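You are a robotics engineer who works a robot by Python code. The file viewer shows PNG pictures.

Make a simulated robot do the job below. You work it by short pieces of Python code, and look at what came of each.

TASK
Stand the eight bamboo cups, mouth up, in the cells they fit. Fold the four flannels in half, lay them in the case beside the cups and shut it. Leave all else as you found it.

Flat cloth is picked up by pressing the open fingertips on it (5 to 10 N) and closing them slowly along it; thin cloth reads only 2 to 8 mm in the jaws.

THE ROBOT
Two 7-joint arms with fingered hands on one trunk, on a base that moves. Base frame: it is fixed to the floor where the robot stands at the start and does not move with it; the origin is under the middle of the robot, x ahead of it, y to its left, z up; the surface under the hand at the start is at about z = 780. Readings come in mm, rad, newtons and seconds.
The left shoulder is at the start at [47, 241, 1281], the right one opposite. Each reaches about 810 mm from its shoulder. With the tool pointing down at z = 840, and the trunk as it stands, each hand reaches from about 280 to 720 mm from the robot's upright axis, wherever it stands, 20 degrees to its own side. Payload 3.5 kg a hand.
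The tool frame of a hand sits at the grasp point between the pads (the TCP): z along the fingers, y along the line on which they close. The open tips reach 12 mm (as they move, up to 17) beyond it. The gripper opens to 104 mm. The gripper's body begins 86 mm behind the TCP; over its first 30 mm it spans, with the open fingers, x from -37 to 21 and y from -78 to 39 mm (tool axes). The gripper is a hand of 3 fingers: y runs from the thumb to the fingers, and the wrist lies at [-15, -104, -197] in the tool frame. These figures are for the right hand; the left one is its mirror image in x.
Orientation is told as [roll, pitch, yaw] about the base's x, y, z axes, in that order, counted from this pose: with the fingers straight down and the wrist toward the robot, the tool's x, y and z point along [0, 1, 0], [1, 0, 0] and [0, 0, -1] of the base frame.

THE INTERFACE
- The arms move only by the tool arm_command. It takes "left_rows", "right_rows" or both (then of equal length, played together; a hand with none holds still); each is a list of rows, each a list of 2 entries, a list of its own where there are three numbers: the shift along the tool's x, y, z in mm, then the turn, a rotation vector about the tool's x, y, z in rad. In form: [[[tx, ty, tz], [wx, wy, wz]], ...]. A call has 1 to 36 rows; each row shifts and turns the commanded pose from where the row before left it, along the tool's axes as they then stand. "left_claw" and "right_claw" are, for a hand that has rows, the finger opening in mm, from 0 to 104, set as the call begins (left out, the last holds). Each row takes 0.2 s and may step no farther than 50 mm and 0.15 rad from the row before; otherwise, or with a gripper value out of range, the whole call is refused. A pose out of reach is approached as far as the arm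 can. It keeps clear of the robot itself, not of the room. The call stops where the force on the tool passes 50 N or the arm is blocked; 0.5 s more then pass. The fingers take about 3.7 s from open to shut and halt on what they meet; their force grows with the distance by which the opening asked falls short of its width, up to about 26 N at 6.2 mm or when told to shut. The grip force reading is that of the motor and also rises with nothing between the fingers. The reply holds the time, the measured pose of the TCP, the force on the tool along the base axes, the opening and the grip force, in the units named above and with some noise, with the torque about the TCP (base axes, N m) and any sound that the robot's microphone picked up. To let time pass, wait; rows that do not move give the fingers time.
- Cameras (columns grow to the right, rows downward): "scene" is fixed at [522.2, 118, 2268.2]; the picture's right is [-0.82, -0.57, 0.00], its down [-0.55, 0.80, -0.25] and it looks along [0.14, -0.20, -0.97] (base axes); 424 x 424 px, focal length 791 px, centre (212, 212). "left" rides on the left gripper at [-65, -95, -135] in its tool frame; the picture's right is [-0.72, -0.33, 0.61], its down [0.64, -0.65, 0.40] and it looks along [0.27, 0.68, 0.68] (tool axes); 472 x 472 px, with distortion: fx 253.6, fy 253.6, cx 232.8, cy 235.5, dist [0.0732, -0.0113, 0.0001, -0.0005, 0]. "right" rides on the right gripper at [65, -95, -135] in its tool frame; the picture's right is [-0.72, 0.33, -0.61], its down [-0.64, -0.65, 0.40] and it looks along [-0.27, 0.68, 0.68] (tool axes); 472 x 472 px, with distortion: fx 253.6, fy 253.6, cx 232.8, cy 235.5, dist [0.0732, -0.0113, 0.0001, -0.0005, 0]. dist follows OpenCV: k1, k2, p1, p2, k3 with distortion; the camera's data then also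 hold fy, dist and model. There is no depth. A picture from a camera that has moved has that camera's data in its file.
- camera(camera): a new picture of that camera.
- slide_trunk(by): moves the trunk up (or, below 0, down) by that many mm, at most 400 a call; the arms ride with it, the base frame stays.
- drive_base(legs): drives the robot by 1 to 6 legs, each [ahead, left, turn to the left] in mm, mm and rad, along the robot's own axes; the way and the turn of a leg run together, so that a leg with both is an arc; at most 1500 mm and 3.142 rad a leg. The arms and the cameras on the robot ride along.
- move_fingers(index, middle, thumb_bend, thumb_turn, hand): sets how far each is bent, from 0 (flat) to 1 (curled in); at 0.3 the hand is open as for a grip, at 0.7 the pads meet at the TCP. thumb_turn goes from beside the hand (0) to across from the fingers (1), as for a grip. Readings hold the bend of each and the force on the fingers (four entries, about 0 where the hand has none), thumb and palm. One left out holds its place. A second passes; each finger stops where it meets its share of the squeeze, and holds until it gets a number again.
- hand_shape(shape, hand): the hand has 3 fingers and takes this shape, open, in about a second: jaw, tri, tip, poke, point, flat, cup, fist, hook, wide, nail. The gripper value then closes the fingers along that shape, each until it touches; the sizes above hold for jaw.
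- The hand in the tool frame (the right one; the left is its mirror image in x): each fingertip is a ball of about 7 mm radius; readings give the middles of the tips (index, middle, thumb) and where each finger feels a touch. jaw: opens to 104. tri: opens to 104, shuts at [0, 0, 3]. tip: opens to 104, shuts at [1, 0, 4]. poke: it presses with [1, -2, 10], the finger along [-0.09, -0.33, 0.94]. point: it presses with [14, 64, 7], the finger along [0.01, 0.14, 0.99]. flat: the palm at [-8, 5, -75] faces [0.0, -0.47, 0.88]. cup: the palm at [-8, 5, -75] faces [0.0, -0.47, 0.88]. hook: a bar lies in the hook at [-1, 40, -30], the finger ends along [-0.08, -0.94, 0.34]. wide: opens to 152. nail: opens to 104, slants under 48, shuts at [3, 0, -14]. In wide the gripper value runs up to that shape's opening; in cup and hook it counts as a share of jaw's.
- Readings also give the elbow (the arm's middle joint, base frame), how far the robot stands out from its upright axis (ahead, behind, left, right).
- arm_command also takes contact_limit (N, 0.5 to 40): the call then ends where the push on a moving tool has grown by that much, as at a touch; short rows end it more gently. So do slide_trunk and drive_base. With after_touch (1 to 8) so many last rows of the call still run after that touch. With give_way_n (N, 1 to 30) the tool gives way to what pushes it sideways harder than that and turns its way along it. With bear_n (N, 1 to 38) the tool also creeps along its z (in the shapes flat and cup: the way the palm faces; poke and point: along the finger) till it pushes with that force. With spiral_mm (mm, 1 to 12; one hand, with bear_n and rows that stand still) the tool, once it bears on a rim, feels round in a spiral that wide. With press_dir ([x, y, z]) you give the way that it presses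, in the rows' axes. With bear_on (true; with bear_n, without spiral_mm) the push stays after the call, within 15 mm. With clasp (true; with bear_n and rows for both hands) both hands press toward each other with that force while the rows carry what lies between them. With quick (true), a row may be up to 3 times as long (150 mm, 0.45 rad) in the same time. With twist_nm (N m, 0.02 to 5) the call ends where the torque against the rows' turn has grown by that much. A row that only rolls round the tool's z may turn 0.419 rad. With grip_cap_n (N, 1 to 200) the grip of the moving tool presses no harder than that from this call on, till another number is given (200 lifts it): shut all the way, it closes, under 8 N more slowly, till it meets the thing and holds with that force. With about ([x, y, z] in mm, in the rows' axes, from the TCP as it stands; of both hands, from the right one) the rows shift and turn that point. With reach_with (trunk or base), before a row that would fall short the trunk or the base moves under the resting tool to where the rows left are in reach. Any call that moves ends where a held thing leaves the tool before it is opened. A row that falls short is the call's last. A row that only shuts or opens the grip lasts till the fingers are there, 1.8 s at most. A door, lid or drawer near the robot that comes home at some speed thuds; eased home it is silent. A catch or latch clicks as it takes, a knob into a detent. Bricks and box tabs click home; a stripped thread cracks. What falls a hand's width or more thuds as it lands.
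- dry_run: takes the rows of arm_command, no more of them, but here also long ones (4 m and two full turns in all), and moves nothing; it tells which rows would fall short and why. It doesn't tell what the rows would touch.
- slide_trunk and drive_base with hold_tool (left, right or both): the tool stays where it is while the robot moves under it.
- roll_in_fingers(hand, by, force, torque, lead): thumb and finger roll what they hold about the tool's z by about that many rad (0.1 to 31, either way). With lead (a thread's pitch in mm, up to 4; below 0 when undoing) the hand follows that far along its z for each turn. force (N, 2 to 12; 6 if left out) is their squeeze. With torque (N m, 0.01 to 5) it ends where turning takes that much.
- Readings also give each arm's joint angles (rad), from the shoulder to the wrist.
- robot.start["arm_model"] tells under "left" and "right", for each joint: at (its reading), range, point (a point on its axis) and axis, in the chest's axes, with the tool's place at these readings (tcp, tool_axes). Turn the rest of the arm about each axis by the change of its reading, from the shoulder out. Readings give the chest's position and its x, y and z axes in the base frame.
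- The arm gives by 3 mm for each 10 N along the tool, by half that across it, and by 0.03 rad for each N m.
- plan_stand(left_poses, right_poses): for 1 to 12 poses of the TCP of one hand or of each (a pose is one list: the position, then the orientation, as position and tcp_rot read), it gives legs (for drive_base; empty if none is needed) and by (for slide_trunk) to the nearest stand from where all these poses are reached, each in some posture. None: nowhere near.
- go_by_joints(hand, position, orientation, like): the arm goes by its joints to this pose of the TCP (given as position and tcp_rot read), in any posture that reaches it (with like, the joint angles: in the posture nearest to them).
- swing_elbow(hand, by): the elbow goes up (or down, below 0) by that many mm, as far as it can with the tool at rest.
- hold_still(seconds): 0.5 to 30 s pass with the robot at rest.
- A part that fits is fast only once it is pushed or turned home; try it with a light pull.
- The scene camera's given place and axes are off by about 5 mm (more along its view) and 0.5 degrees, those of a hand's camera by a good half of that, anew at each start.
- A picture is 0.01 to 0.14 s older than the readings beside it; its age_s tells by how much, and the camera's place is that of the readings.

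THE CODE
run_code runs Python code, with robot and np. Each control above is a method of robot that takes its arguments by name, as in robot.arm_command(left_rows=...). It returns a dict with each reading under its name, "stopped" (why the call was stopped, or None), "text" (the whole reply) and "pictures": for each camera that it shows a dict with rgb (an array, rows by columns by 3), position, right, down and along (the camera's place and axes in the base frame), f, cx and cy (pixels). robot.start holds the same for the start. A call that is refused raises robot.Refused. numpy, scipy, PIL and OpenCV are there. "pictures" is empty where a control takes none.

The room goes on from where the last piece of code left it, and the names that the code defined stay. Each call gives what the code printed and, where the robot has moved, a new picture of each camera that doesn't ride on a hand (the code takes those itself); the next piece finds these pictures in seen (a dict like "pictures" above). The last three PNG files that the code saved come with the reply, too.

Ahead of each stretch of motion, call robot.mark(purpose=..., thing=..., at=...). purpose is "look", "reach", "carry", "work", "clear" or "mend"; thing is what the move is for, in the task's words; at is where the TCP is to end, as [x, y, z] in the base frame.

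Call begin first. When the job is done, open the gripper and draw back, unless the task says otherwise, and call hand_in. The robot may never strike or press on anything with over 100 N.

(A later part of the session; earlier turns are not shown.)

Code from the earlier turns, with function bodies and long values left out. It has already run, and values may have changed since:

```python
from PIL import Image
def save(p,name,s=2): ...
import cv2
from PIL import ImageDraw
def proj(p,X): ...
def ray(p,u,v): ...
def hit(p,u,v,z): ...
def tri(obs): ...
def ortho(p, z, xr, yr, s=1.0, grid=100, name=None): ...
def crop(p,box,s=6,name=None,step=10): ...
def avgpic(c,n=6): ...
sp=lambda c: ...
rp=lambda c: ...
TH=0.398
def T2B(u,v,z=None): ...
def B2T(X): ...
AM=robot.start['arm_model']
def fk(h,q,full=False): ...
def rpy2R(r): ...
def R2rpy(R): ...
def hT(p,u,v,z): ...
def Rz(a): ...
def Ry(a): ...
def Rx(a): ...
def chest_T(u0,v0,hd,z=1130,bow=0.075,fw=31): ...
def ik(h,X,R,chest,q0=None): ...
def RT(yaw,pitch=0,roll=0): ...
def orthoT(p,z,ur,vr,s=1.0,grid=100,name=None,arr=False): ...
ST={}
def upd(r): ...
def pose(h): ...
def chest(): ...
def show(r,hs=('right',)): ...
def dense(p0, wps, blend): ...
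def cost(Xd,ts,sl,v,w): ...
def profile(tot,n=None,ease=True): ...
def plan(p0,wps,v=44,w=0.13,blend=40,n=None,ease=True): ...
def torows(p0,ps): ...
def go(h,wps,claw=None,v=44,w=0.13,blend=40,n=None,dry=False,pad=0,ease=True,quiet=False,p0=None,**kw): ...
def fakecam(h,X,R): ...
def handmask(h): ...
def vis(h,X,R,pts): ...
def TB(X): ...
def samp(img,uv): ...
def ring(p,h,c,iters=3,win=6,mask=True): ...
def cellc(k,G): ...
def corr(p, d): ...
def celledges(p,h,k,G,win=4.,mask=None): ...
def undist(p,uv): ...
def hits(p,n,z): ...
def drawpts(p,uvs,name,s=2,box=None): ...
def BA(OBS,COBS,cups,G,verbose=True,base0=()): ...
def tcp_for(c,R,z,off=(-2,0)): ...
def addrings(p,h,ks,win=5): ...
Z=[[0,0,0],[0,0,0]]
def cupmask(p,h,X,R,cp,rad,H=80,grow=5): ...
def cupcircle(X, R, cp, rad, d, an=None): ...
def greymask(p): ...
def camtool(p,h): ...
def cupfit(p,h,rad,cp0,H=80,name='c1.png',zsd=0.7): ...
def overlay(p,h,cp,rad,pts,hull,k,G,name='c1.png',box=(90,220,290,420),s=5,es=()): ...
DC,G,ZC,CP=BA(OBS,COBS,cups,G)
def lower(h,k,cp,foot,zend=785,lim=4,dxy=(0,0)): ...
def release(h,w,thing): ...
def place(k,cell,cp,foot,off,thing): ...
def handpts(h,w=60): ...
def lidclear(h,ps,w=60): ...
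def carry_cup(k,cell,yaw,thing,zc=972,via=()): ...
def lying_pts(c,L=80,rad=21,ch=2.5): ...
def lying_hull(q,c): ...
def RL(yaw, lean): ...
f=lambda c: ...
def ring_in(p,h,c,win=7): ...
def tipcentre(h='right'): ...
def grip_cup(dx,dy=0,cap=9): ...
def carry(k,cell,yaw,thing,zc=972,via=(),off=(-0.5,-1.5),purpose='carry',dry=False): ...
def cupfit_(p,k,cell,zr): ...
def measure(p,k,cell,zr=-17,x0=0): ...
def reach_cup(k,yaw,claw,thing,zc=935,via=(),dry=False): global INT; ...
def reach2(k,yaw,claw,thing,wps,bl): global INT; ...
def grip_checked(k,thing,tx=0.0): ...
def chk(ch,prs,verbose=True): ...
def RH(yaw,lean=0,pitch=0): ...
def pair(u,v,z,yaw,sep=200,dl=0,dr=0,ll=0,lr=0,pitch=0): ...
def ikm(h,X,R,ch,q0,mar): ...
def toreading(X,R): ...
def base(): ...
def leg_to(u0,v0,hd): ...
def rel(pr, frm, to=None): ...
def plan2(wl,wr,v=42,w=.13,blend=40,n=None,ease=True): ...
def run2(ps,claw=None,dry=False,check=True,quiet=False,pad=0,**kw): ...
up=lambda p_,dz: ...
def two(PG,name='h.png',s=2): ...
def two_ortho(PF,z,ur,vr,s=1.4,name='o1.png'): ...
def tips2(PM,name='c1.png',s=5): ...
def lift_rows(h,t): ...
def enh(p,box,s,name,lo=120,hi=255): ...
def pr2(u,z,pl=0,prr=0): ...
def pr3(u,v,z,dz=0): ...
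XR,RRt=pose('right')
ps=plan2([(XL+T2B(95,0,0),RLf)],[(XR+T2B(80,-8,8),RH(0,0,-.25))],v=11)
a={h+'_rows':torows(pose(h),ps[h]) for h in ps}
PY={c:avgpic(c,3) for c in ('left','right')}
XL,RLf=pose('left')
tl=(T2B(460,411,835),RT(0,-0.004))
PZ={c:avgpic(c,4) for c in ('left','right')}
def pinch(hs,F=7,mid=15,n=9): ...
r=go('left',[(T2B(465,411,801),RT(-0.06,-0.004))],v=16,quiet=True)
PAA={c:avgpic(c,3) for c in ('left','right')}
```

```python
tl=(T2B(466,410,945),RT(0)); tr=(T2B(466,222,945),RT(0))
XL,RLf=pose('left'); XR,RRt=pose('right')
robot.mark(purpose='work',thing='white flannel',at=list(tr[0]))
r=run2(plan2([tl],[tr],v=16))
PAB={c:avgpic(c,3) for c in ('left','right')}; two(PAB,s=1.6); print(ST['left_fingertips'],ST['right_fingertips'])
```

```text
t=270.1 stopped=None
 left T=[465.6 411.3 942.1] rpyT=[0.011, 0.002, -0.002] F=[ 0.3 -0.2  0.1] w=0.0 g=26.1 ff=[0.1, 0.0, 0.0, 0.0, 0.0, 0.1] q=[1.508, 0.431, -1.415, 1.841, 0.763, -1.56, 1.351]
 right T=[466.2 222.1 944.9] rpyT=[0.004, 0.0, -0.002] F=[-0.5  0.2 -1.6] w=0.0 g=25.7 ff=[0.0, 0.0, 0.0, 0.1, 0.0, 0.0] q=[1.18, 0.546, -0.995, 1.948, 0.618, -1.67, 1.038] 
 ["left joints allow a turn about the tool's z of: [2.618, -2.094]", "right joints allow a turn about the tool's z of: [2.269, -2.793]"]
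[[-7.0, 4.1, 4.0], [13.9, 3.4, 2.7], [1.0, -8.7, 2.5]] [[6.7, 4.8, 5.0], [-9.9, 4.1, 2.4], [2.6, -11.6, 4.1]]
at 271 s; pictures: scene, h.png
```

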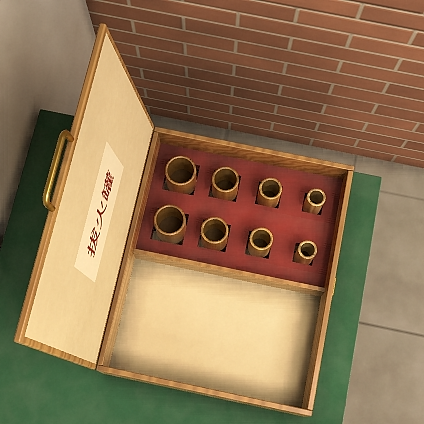

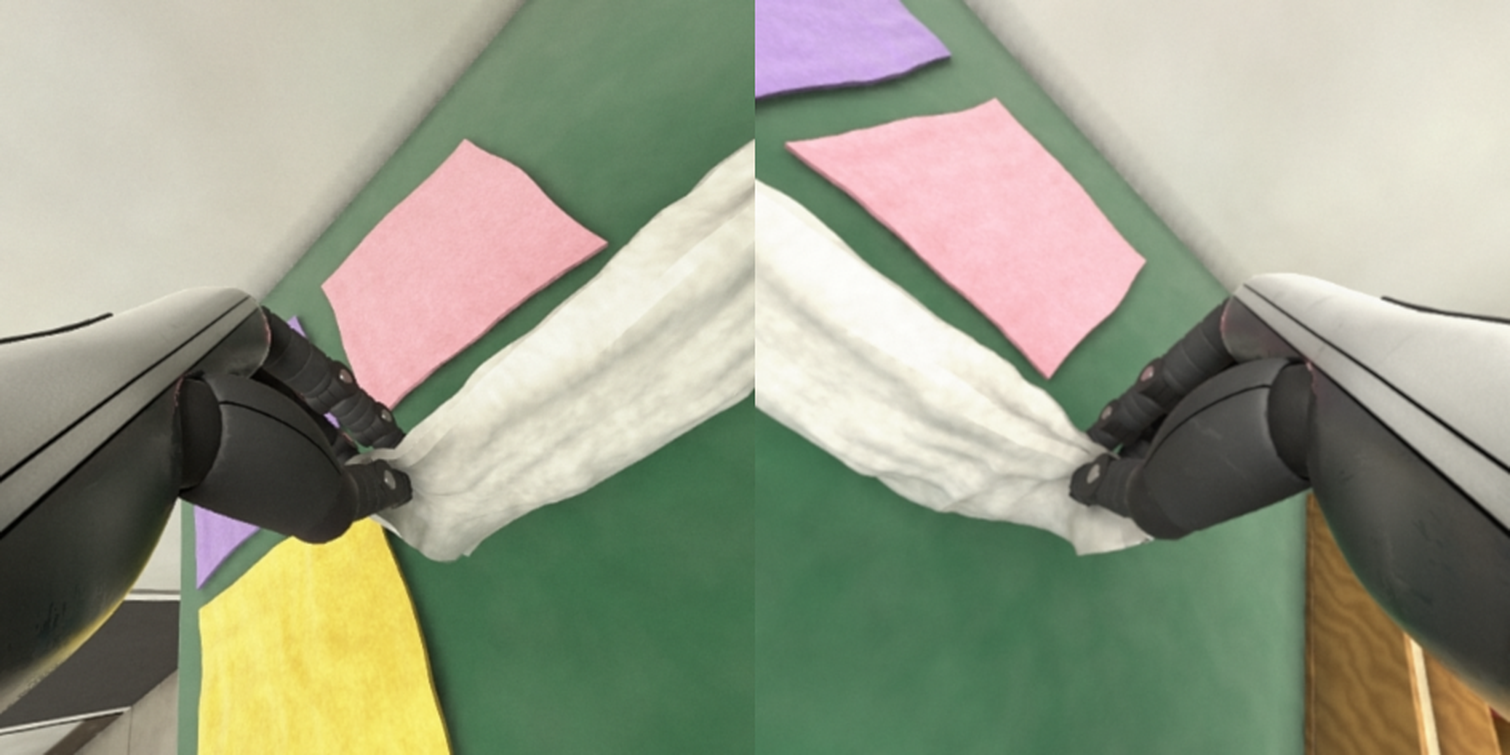

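```python
def vortho(PP,s=2.5,name='o1.png',du=0):
    XL,_=pose('left'); XR,_=pose('right'); e=XL-XR; e[2]=0; e/=np.linalg.norm(e); c=(XL+XR)/2; n=np.array([e[1],-e[0],0]); c=c+n*du
    a=np.arange(150,-150,-1/s); d=np.arange(-30,170,1/s); A,D_=np.meshgrid(a,d); X=c+A[...,None]*e-D_[...,None]*np.array([0,0,1.])
    ims=[]
    for h in ('left','right'):
        uv=proj(corr(PP[h],DC[h]),X).astype(np.float32); I=Image.fromarray(cv2.remap(PP[h]['rgb'],uv[...,0],uv[...,1],cv2.INTER_CUBIC)); Dr=ImageDraw.Draw(I,'RGBA')
        for k in range(0,170,25): Dr.line([(0,(k+30)*s),(I.width,(k+30)*s)],fill=(255,0,0,70)); Dr.text((2,(k+30)*s),str(k),fill=(0,255,255))
        ims.append(np.array(I))
    Image.fromarray(np.hstack(ims)).save(name)
PAB={c:avgpic(c,6) for c in ('left','right')}
vortho(PAB,du=-5); enh(PAB['left'],(200,80,472,380),3,'c1.png',lo=60); enh(PAB['right'],(0,80,272,380),3,'c2.png',lo=60)
```

```text
at 271 s; pictures: o1.png, c1.png, c2.png
```

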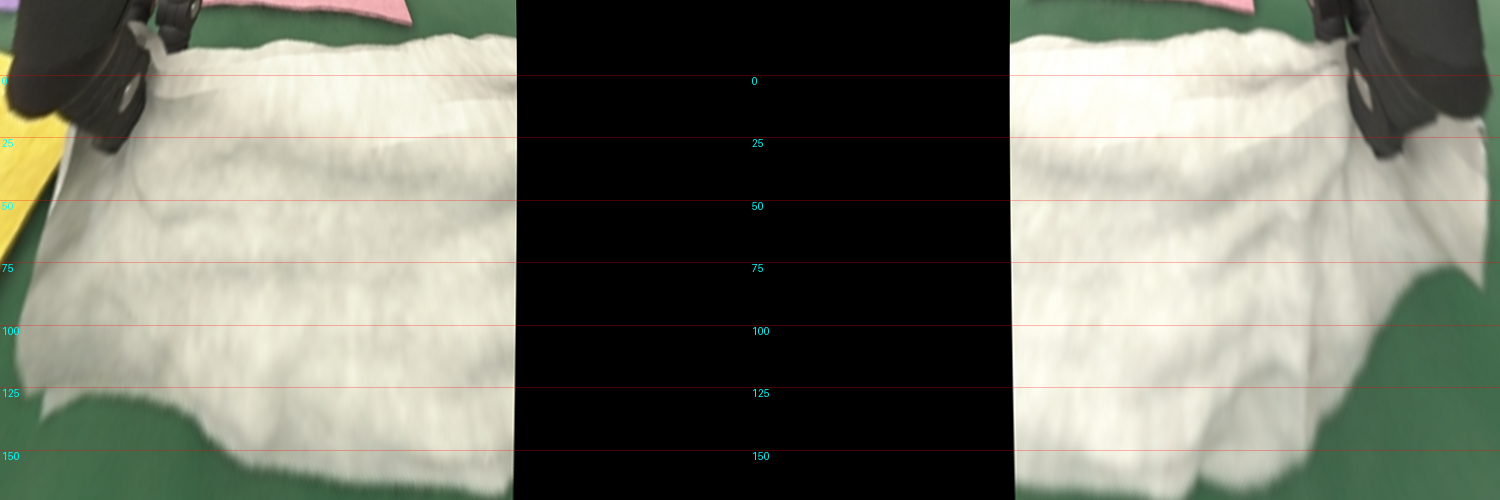

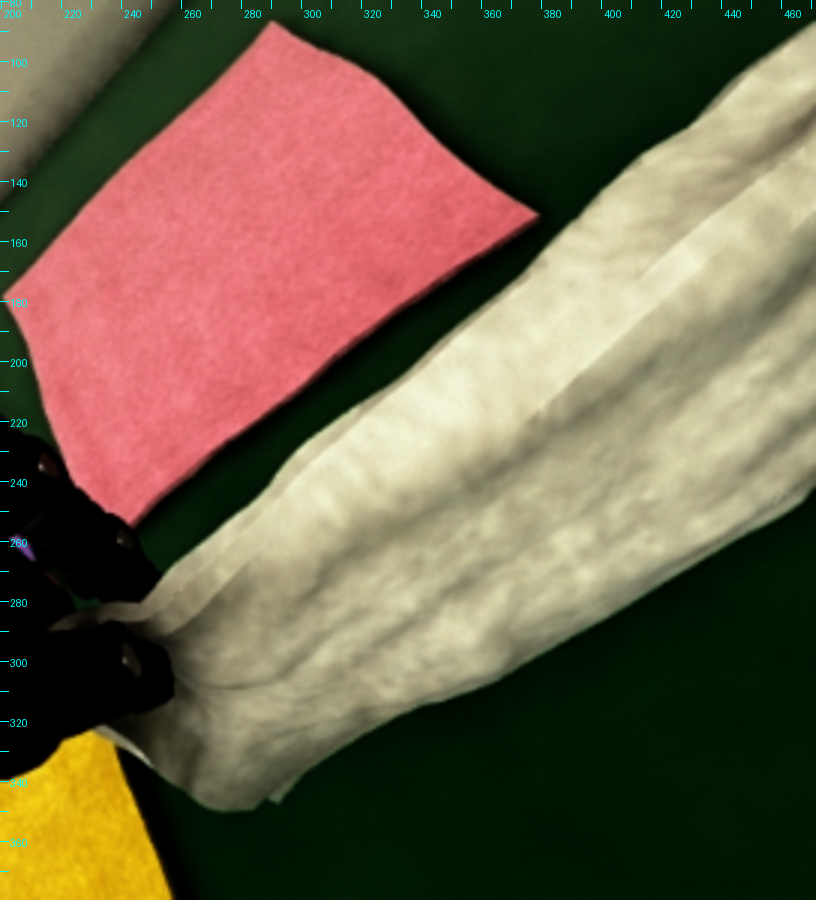

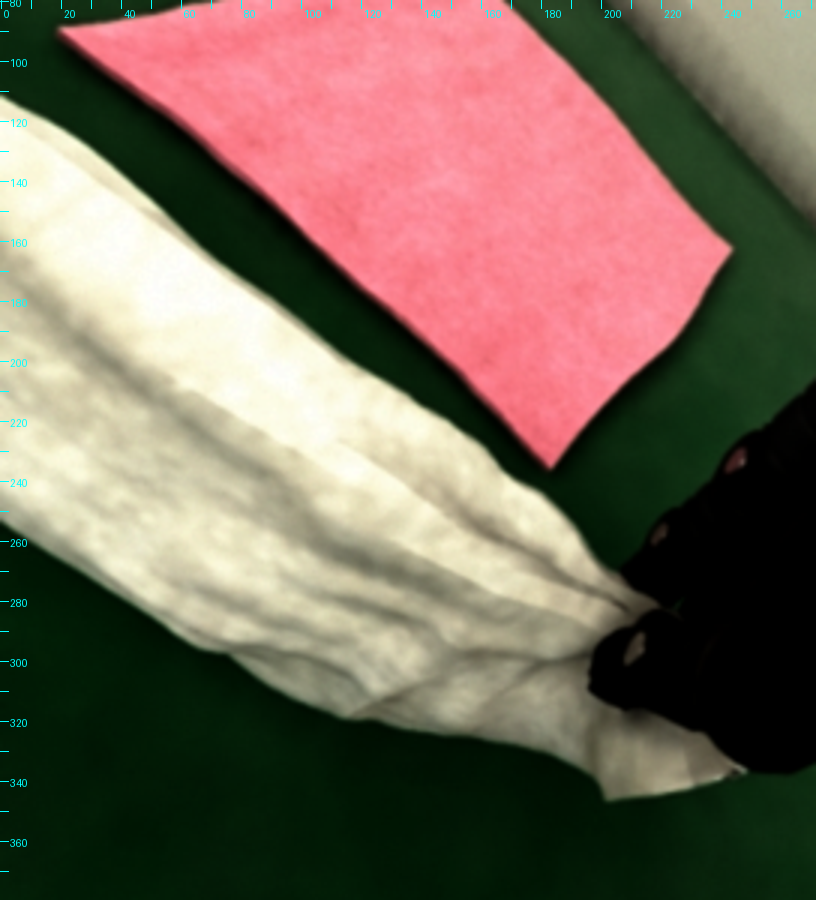

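```python
print(base())
```

```text
(np.float64(-74.58443415772183), np.float64(352.56422419379487), -0.008000000000000007)
at 271 s; pictures: none, as the robot has not moved
```

```python
PP={h:avgpic(h,3) for h in ('left','right')}
two(PP,s=1.6)
sc=avgpic('scene',4)
Image.fromarray(sc['rgb'].astype(np.uint8)).resize((1060,1060),Image.LANCZOS).save('sc.png')
for h in ('left','right'):
    X,R=pose(h); print(h,B2T(X),R2rpy(Rz(-TH)@R),ST[h+'_joint angles'],ST[h+'_fingertips'],ST[h+'_gripper_width'])
```

```text
left [465.6 411.3 942.1] [ 0.  0. -0.] [1.508, 0.431, -1.415, 1.841, 0.763, -1.56, 1.351] [[-7.0, 4.1, 4.0], [13.9, 3.4, 2.7], [1.0, -8.7, 2.5]] 0.0
right [466.2 222.1 944.9] [ 0.  0. -0.] [1.18, 0.546, -0.995, 1.948, 0.618, -1.67, 1.038] [[6.7, 4.8, 5.0], [-9.9, 4.1, 2.4], [2.6, -11.6, 4.1]] 0.0
at 271 s; pictures: h.png, sc.png
```

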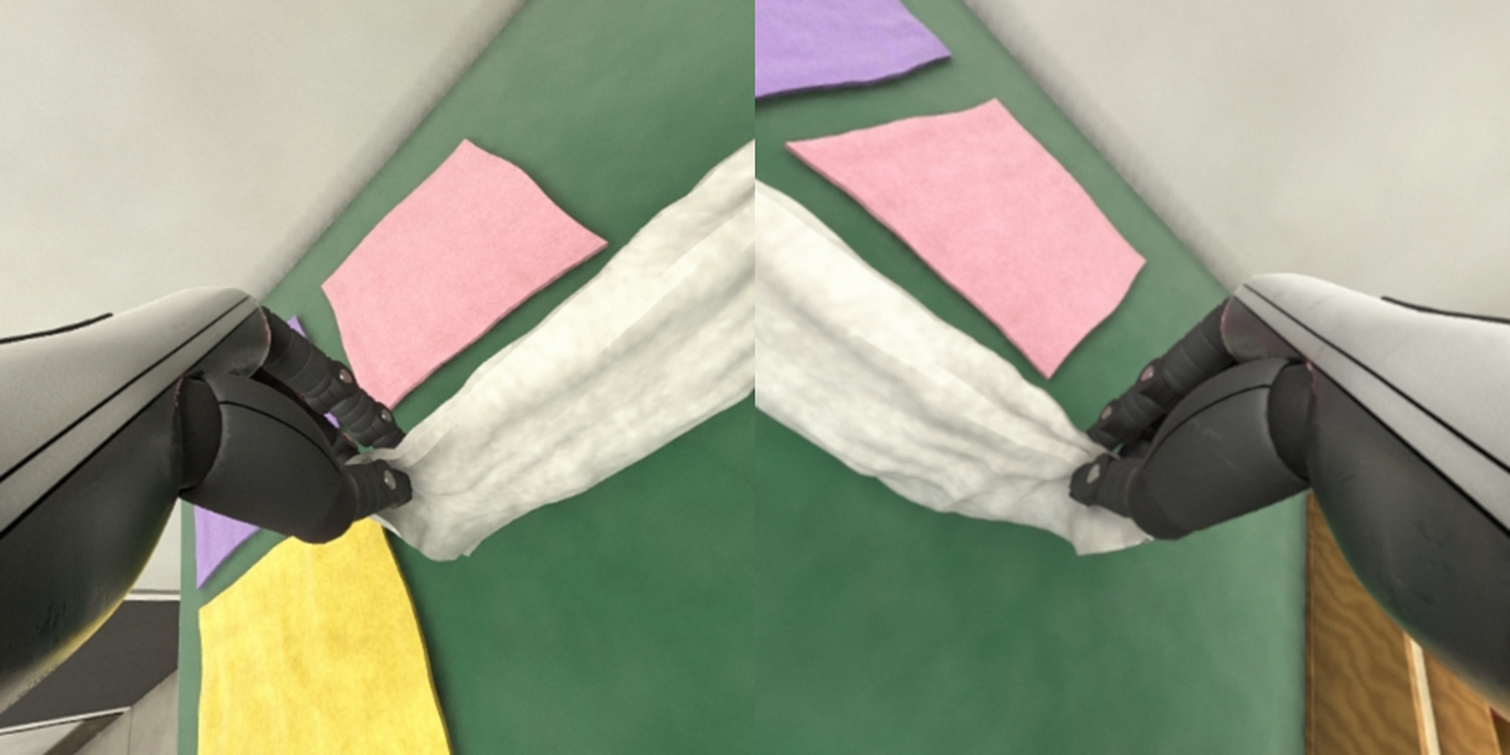

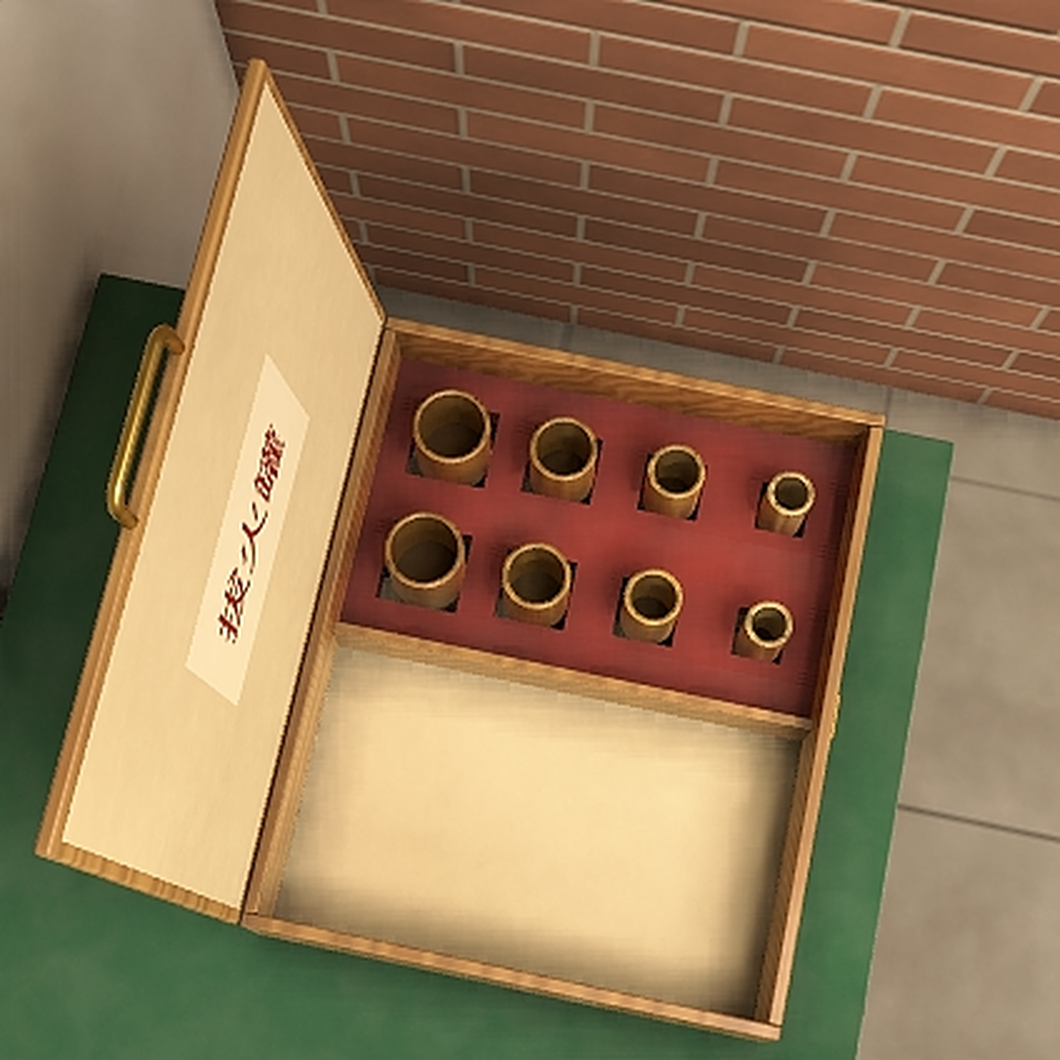

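```python
LS=(33,-10,-0.58)
def pairpose():
    XL,RL=pose('left'); XR,RR=pose('right'); a,b=B2T(XL),B2T(XR); c=(a+b)/2; e=a-b
    return c,np.arctan2(-e[0],e[1]),np.hypot(e[0],e[1])
def pairT(pr):
    a,b=B2T(pr['left'][0]),B2T(pr['right'][0]); c=(a+b)/2; e=a-b
    return c,np.arctan2(-e[0],e[1]),np.hypot(e[0],e[1])
PE=pair(530,-205,962,-np.pi/2,sep=190,dr=0.1)
tgt=rel(PE,LS)
c0,y0,s0=pairpose(); c1,y1,s1=pairT(tgt); print(c0,y0,s0,c1,y1,s1)
W=[pair(*(c0+(c1-c0)*t),y0+(y1-y0)*t,sep=s0+(s1-s0)*t,dr=0.1*t) for t in np.linspace(0,1,7)[1:]]
ps=plan2([w['left'] for w in W],[w['right'] for w in W],v=36,w=.11,blend=10)
run2(ps,dry=True)
# path of the hands during the drive
leg=leg_to(*LS); print(leg)
def basepath(leg,n=10):
    u,v,a=base(); out=[]
    for t in np.linspace(0,1,n+1):
        th=leg[2]*t; V=np.eye(2) if abs(th)<1e-4 else np.array([[np.sin(th),-(1-np.cos(th))],[1-np.cos(th),np.sin(th)]])/th
        d=V@np.array(leg[:2])*t; out.append((u+np.cos(a)*d[0]-np.sin(a)*d[1],v+np.sin(a)*d[0]+np.cos(a)*d[1],a+th))
    return out
for b in basepath(leg):
    pr=rel(PE,LS,b); print(np.round(b,2),B2T(pr['left'][0]),B2T(pr['right'][0]),round(lidclear('left',[pr['left']],0)))
ch=chest_T(*LS,z=1173,bow=0.156,fw=57)
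chk(ch,[PE,pair(530,-260,890,-np.pi/2,sep=192,dr=0.1),pair(530,-320,810,-np.pi/2,sep=196,dr=0.1)])
print(AM['right']['range'])
```

```text
[465.9 316.7 943.5] 0.0032140567003324256 189.22698010590352 [448.9 457.6 962. ] -0.998796326794897 190.00000000000006
11 rows every row is in reach
left fingertips at the last pose, as now bent (base frame): [[290.0, 667.0, 957.0], [302.0, 684.0, 958.0], [284.0, 681.0, 958.0]]
right fingertips at the last pose, as now bent (base frame): [[190.0, 520.0, 957.0], [182.0, 507.0, 959.0], [173.0, 525.0, 959.0]]
[210.89650412537503, -320.1784038862145, -0.572]
[-74.6 352.6  -0. ] [528.7 509.1 962. ] [369.  406.2 962. ] 643
[-54.7 319.8  -0.1] [556.6 441.6 962. ] [391.2 348.  962. ] 571
[-36.7 285.9  -0.1] [580.6 372.6 962. ] [410.1 288.6 962. ] 499
[-20.7 251.1  -0.2] [600.5 302.3 962. ] [425.6 228.2 962. ] 428
[ -6.6 215.4  -0.2] [616.5 231.  962. ] [437.5 167.1 962. ] 359
[  5.3 179.   -0.3] [628.3 159.  962. ] [446.  105.4 962. ] 284
[ 15.2 142.   -0.3] [636.   86.3 962. ] [450.9  43.2 962. ] 209
[ 22.9 104.4  -0.4] [639.5  13.4 962. ] [452.3 -19.1 962. ] 138
[28.4 66.5 -0.5] [638.8 -59.6 962. ] [450.1 -81.3 962. ] 81
[31.8 28.3 -0.5] [ 634.  -132.5  962. ] [ 444.3 -143.4  962. ] 73
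[ 33.  -10.   -0.6] [ 625. -205.  962.] [ 435. -205.  962.] 85
     l [1.3, 0.6, -0.9, 1.4, 1.4, -1.3, -0.4] e0 r [1.8, -0.2, -1.7, 1.5, 1.3, -2.0, 2.5] e0
     l [1.3, 0.4, -1.0, 1.1, 1.3, -1.2, -0.5] e0 r [1.6, -0.1, -1.7, 1.5, 1.0, -2.0, 2.4] e0
     l [1.3, 0.1, -0.9, 0.5, 1.2, -1.0, -0.8] e0 r [1.2, 0.1, -1.5, 1.5, 0.5, -2.0, 2.1] e0
[[-1.15192, 2.96706], [-0.40143, 2.56563], [-2.56563, 2.56563], [0.03491, 2.51327], [-2.86234, 2.86234], [-2.00713, 2.00713], [-3.00197, 3.00197]]
at 271 s; pictures: scene
```

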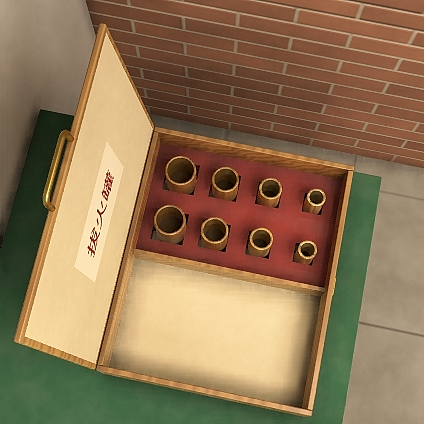

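```python
robot.mark(purpose='carry',thing='white flannel',at=T2B(530,-320,810).tolist())
r=run2(ps)
PP={h:avgpic(h,2) for h in ('left','right')}
two(PP,s=1.6)
# would the laying poses be in reach (same poses relative to the robot)?
W=[rel(pair(530,v,z,-np.pi/2,sep=s,dr=0.1),LS) for v,z,s in ((-262,885,192),(-320,810,194))]
ps=plan2([w['left'] for w in W],[w['right'] for w in W],v=20,blend=10)
run2(ps,dry=True)
```

```text
t=273.9 stopped=None
 left T=[529.  508.7 961.3] rpyT=[-0.009, -0.003, -0.997] F=[-1.5 -1.8 -0.6] w=0.0 g=26.0 ff=[0.0, 0.0, 0.1, 0.1, 0.0, 0.0] q=[1.527, 0.675, -1.29, 1.388, 1.609, -1.08, -0.353]
 right T=[368.9 406.  961.9] rpyT=[-0.007, -0.002, -0.901] F=[ 1.8  1.1 -0.9] w=0.0 g=26.3 ff=[0.0, 0.0, 0.1, 0.1, 0.0, 0.1] q=[1.789, -0.208, -1.67, 1.468, 1.279, -2.005, 2.499] 
 ["left joints allow a turn about the tool's z of: [0.873, -2.618]", "right joints allow a turn about the tool's z of: [0.698, -4.363]"]
11 rows every row is in reach
left fingertips at the last pose, as now bent (base frame): [[386.0, 604.0, 805.0], [396.0, 621.0, 806.0], [380.0, 617.0, 807.0]]
right fingertips at the last pose, as now bent (base frame): [[283.0, 456.0, 805.0], [276.0, 441.0, 807.0], [266.0, 457.0, 807.0]]
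at 276 s; pictures: scene, h.png
```

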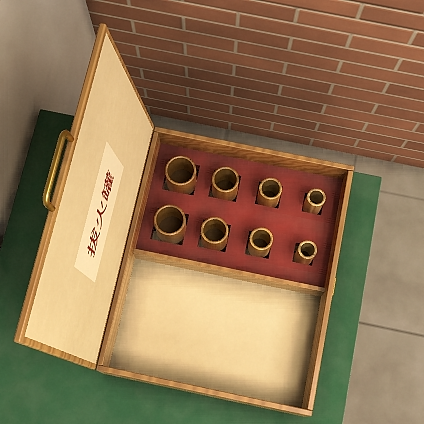

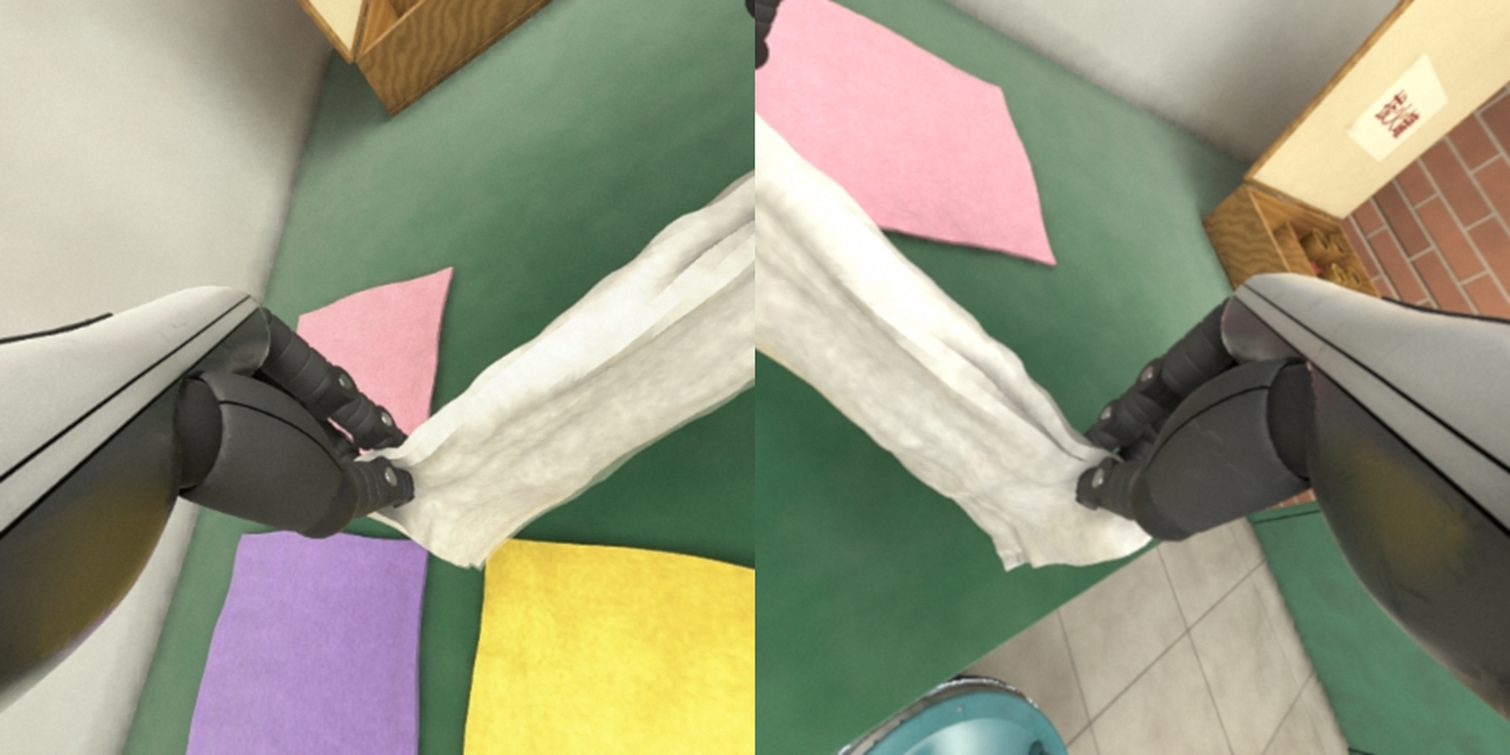

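```python
PQ=PP
r=upd(robot.drive_base(legs=[leg_to(*LS)])); show(r,('left','right')); print(base())
PP={h:avgpic(h,2) for h in ('left','right')}
two(PP,s=1.6)
sc=avgpic('scene',3)
Image.fromarray(sc['rgb']).resize((1060,1060),Image.LANCZOS).save('sc.png')
```

```text
t=278.3 stopped=None
 left T=[ 620.7 -209.5  961.2] rpyT=[-0.007, -0.002, -1.574] F=[-2.2 -1.2  0.1] w=0.0 g=26.2 ff=[0.0, 0.1, 0.0, 0.0, 0.1, 0.0] q=[1.527, 0.675, -1.29, 1.389, 1.607, -1.08, -0.349]
 right T=[ 430.8 -208.1  961.9] rpyT=[-0.003, 0.003, -1.478] F=[ 2.2  0.3 -0.7] w=0.0 g=26.2 ff=[0.0, 0.1, 0.0, 0.0, 0.1, 0.1] q=[1.787, -0.204, -1.669, 1.471, 1.276, -2.002, 2.499]
(np.float64(29.827716219164312), np.float64(-10.58807561122428), -0.5880000000000001)
at 281 s; pictures: scene, h.png, sc.png
```

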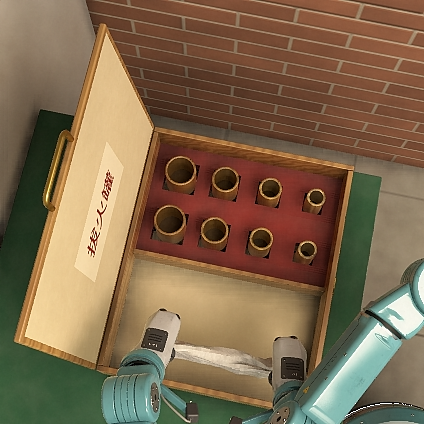

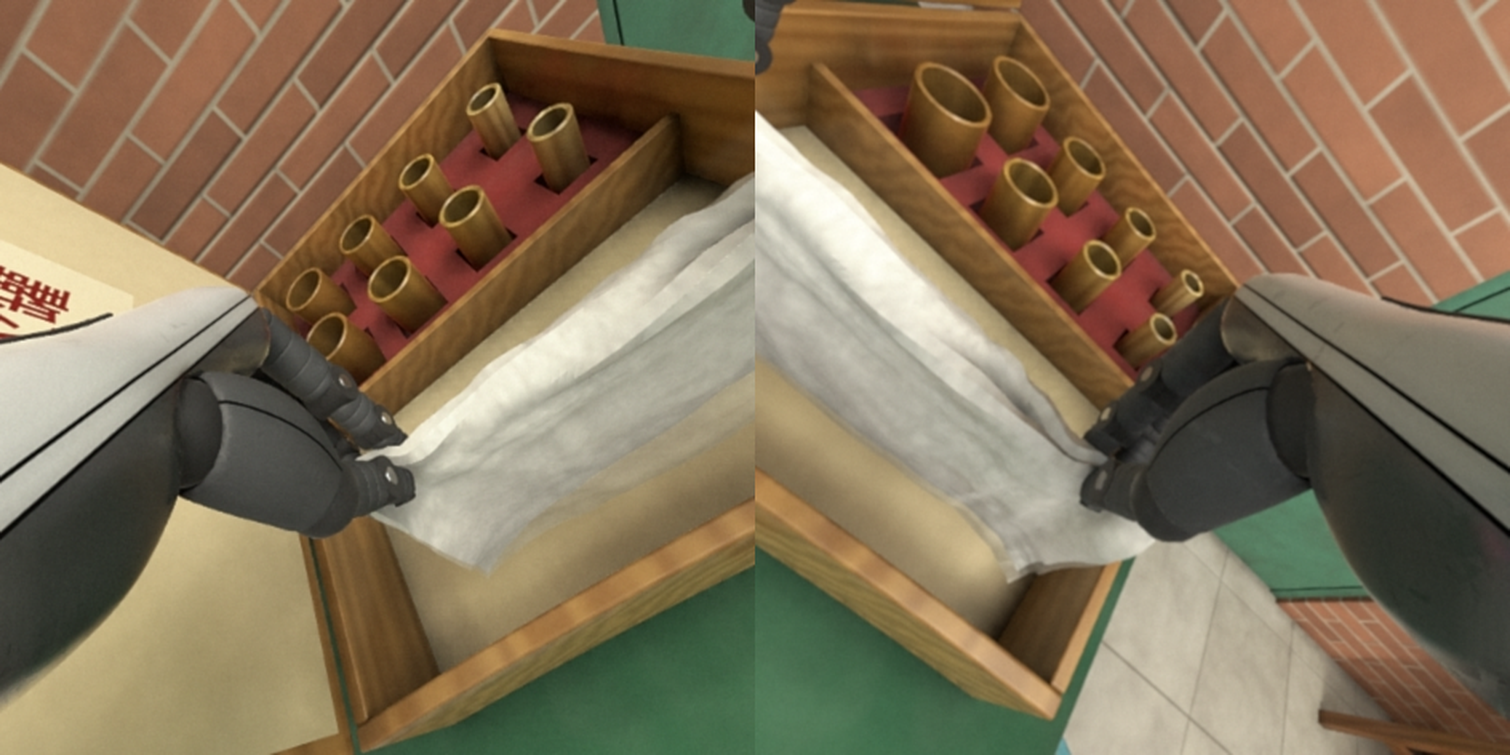

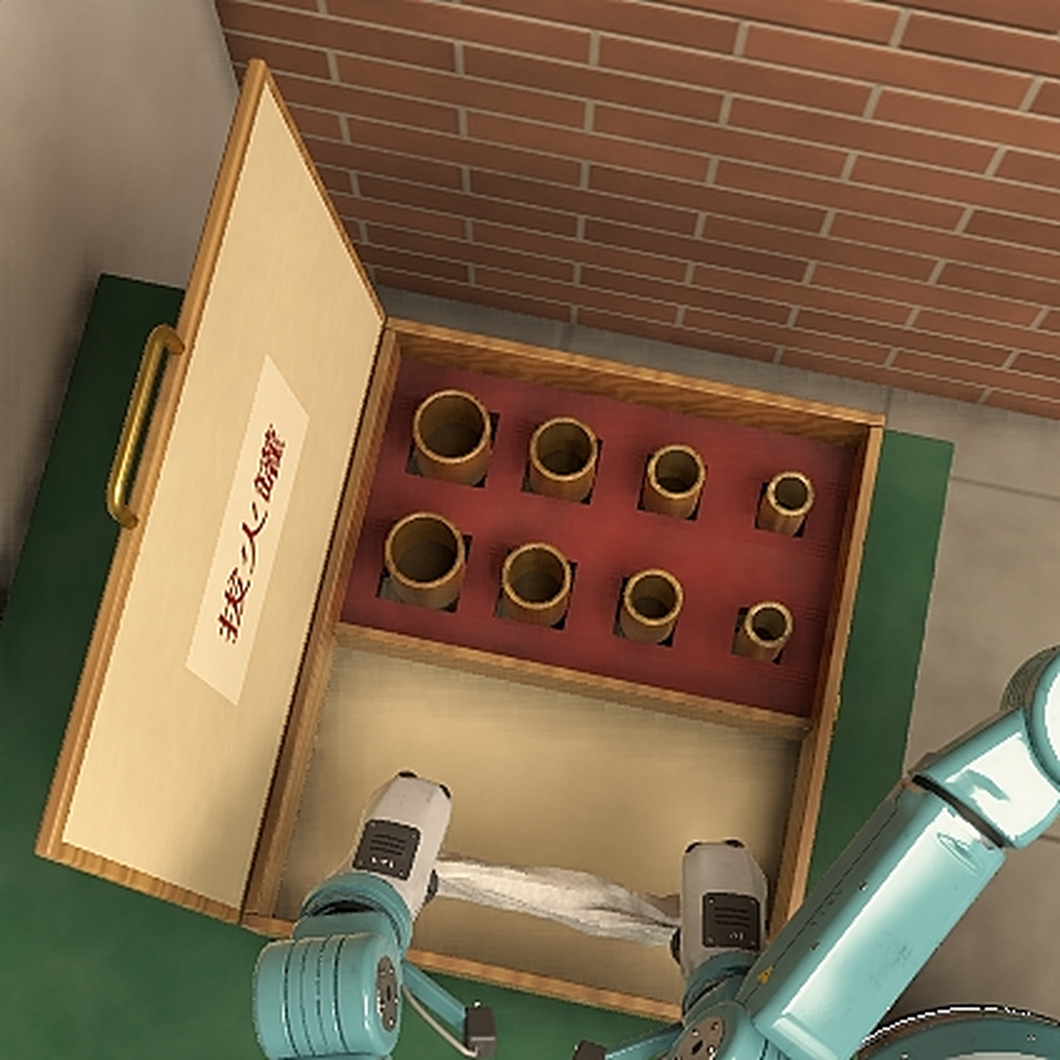

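```python
PP={h:avgpic(h,3) for h in ('left','right')}
vortho(PP,s=2.5,name='o1.png',du=-5)
two(PP,s=1.6)
two_ortho(PP,880,(320,780),(-620,-100),s=1.4,name='o2.png')
```

```text
at 281 s; pictures: o1.png, h.png, o2.png
```

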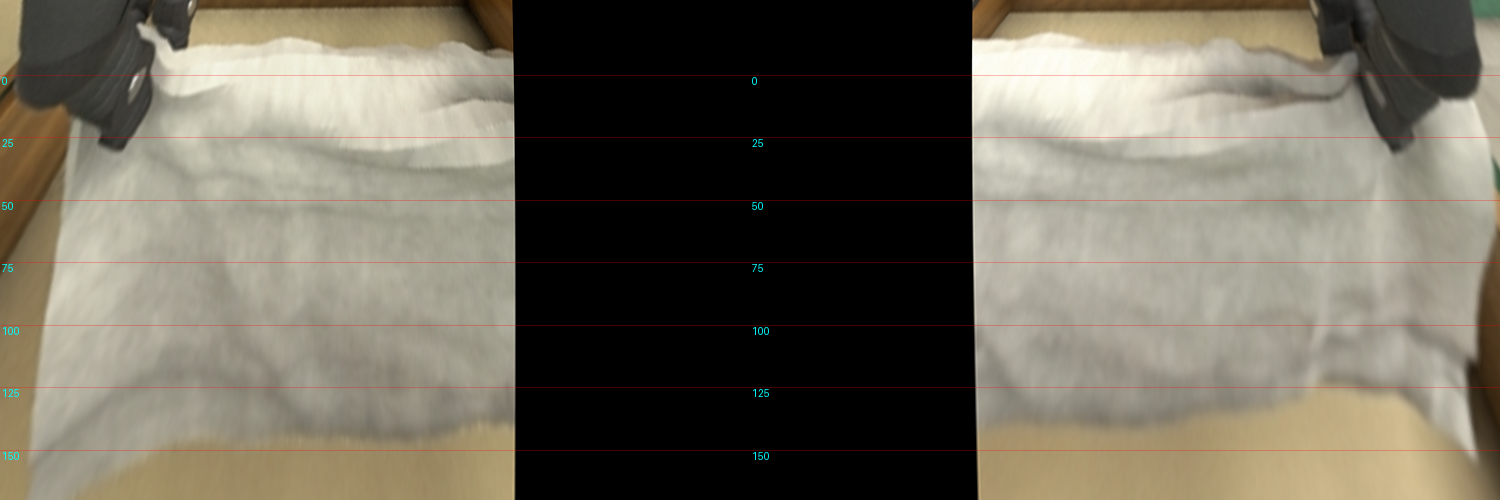

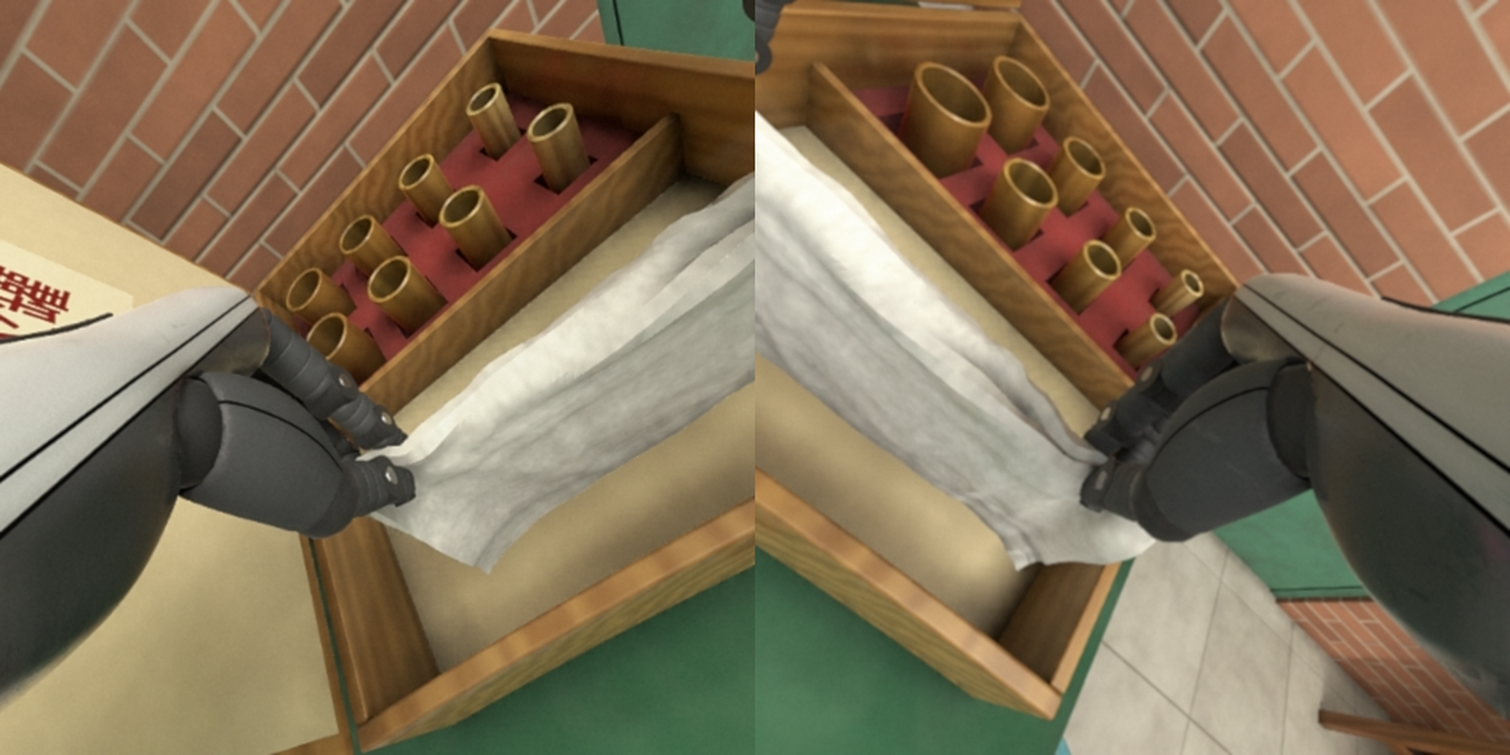

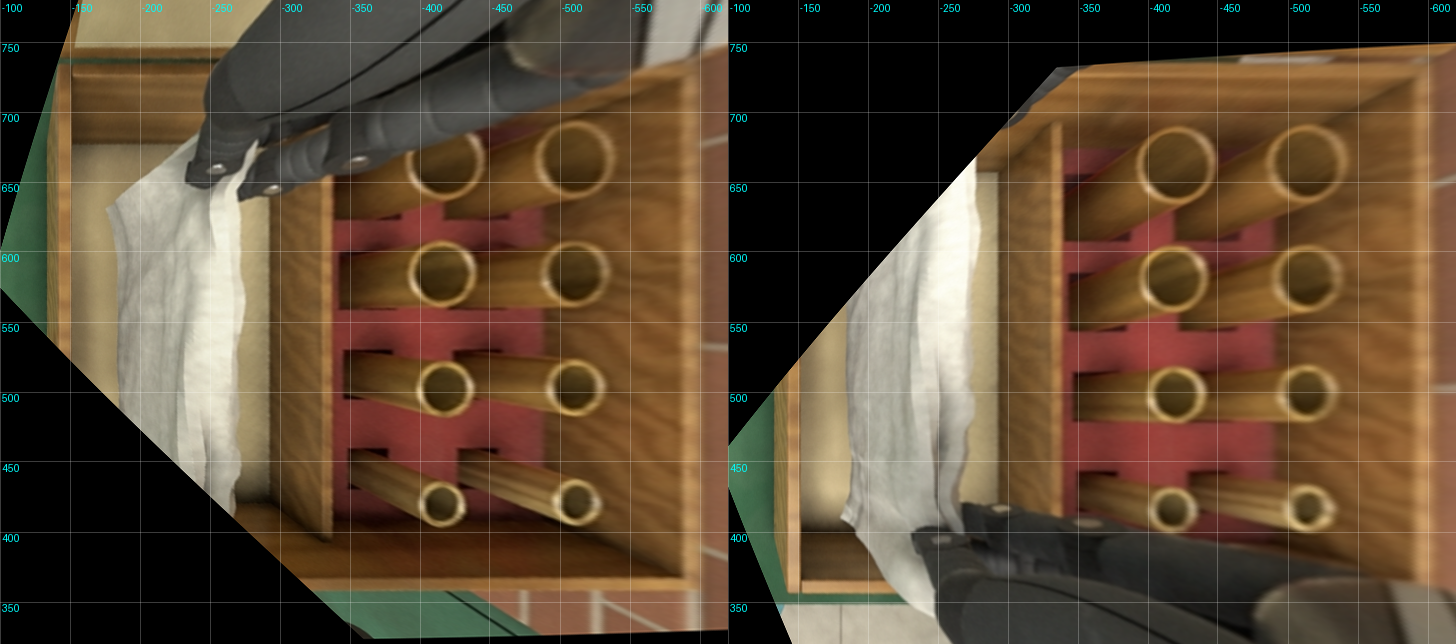

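```python
def laypath(zend,pit,u=527,v0=-196,v1=-314,hang=118,dr=0.1):
    z0=zend+hang-12
    W=[pair(u,v,z,-np.pi/2,sep=s,dr=dr,pitch=p) for v,z,s,p in ((v0,z0,191,0),((v0+v1)/2-4,(z0+zend)/2+2,193,pit*.4),(v1,zend,195,pit))]
    return plan2([w['left'] for w in W],[w['right'] for w in W],v=17,blend=[14,30])
for pit in (0.35,0.2,0):
    print(pit); run2(laypath(810,pit),dry=True)
```

```text
0.35
14 rows left hand would fall short: row 12, 13, 14 (row 12: the arm is stretched; short by 10.0 mm and 0.035 rad; the last pose is in reach with the trunk moved by -150.0 mm; with reach_with the robot looks for a place from which the rows are in reach)
left fingertips at the last pose, as now bent (base frame): [[692.0, -53.0, 804.0], [710.0, -43.0, 806.0], [694.0, -39.0, 810.0]]
right fingertips at the last pose, as now bent (base frame): [[524.0, -122.0, 805.0], [511.0, -131.0, 806.0], [509.0, -114.0, 812.0]]
0.2
14 rows left hand would fall short: row 13, 14 (row 13: the arm is stretched; short by 6.0 mm and 0.0 rad; the last pose is in reach with the trunk moved by -100.0 mm; with reach_with the robot looks for a place from which the rows are in reach)
left fingertips at the last pose, as now bent (base frame): [[692.0, -54.0, 804.0], [710.0, -43.0, 806.0], [694.0, -39.0, 809.0]]
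right fingertips at the last pose, as now bent (base frame): [[524.0, -123.0, 805.0], [511.0, -131.0, 806.0], [509.0, -113.0, 810.0]]
0
14 rows every row is in reach
left fingertips at the last pose, as now bent (base frame): [[693.0, -55.0, 805.0], [710.0, -44.0, 806.0], [694.0, -39.0, 807.0]]
right fingertips at the last pose, as now bent (base frame): [[525.0, -124.0, 806.0], [511.0, -132.0, 807.0], [509.0, -114.0, 807.0]]
at 281 s; pictures: scene
```

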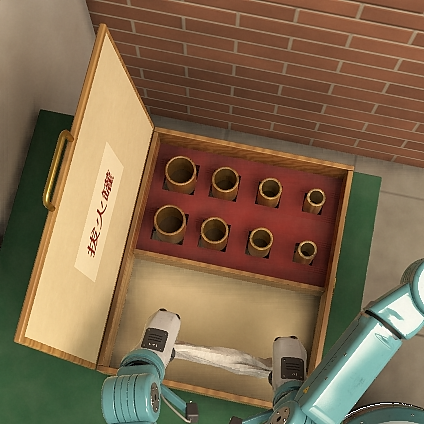

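```python
robot.mark(purpose='carry',thing='white flannel',at=T2B(527,-314,810).tolist())
r=run2(laypath(810,0))
PP={h:avgpic(h,3) for h in ('left','right')}
two(PP,s=1.6)
sc=avgpic('scene',3)
crop(sc,(90,230,350,424),s=4,name='sc.png')
two_ortho(PP,797,(340,740),(-400,-130),s=2.4,name='o2.png')
```

```text
t=284.2 stopped=None
 left T=[ 622.7 -314.7  809.8] rpyT=[-0.002, 0.0, -1.574] F=[-3.7 -0.7  2. ] w=0.0 g=25.7 ff=[0.0, 0.0, 0.1, 0.0, 0.0, 0.0] q=[1.346, 0.157, -1.276, 0.618, 1.592, -0.871, -0.737]
 right T=[ 430.9 -314.5  810.7] rpyT=[0.002, 0.002, -1.471] F=[3.5 1.8 0.9] w=0.0 g=25.8 ff=[0.0, 0.0, 0.0, 0.1, 0.1, 0.0] q=[1.51, 0.028, -1.855, 1.438, 0.941, -1.731, 2.393] 
 ["left joints allow a turn about the tool's z of: [0.0, -1.745]", "right joints allow a turn about the tool's z of: [1.222, -1.92]"]
at 284 s; pictures: scene, h.png, sc.png, o2.png
```

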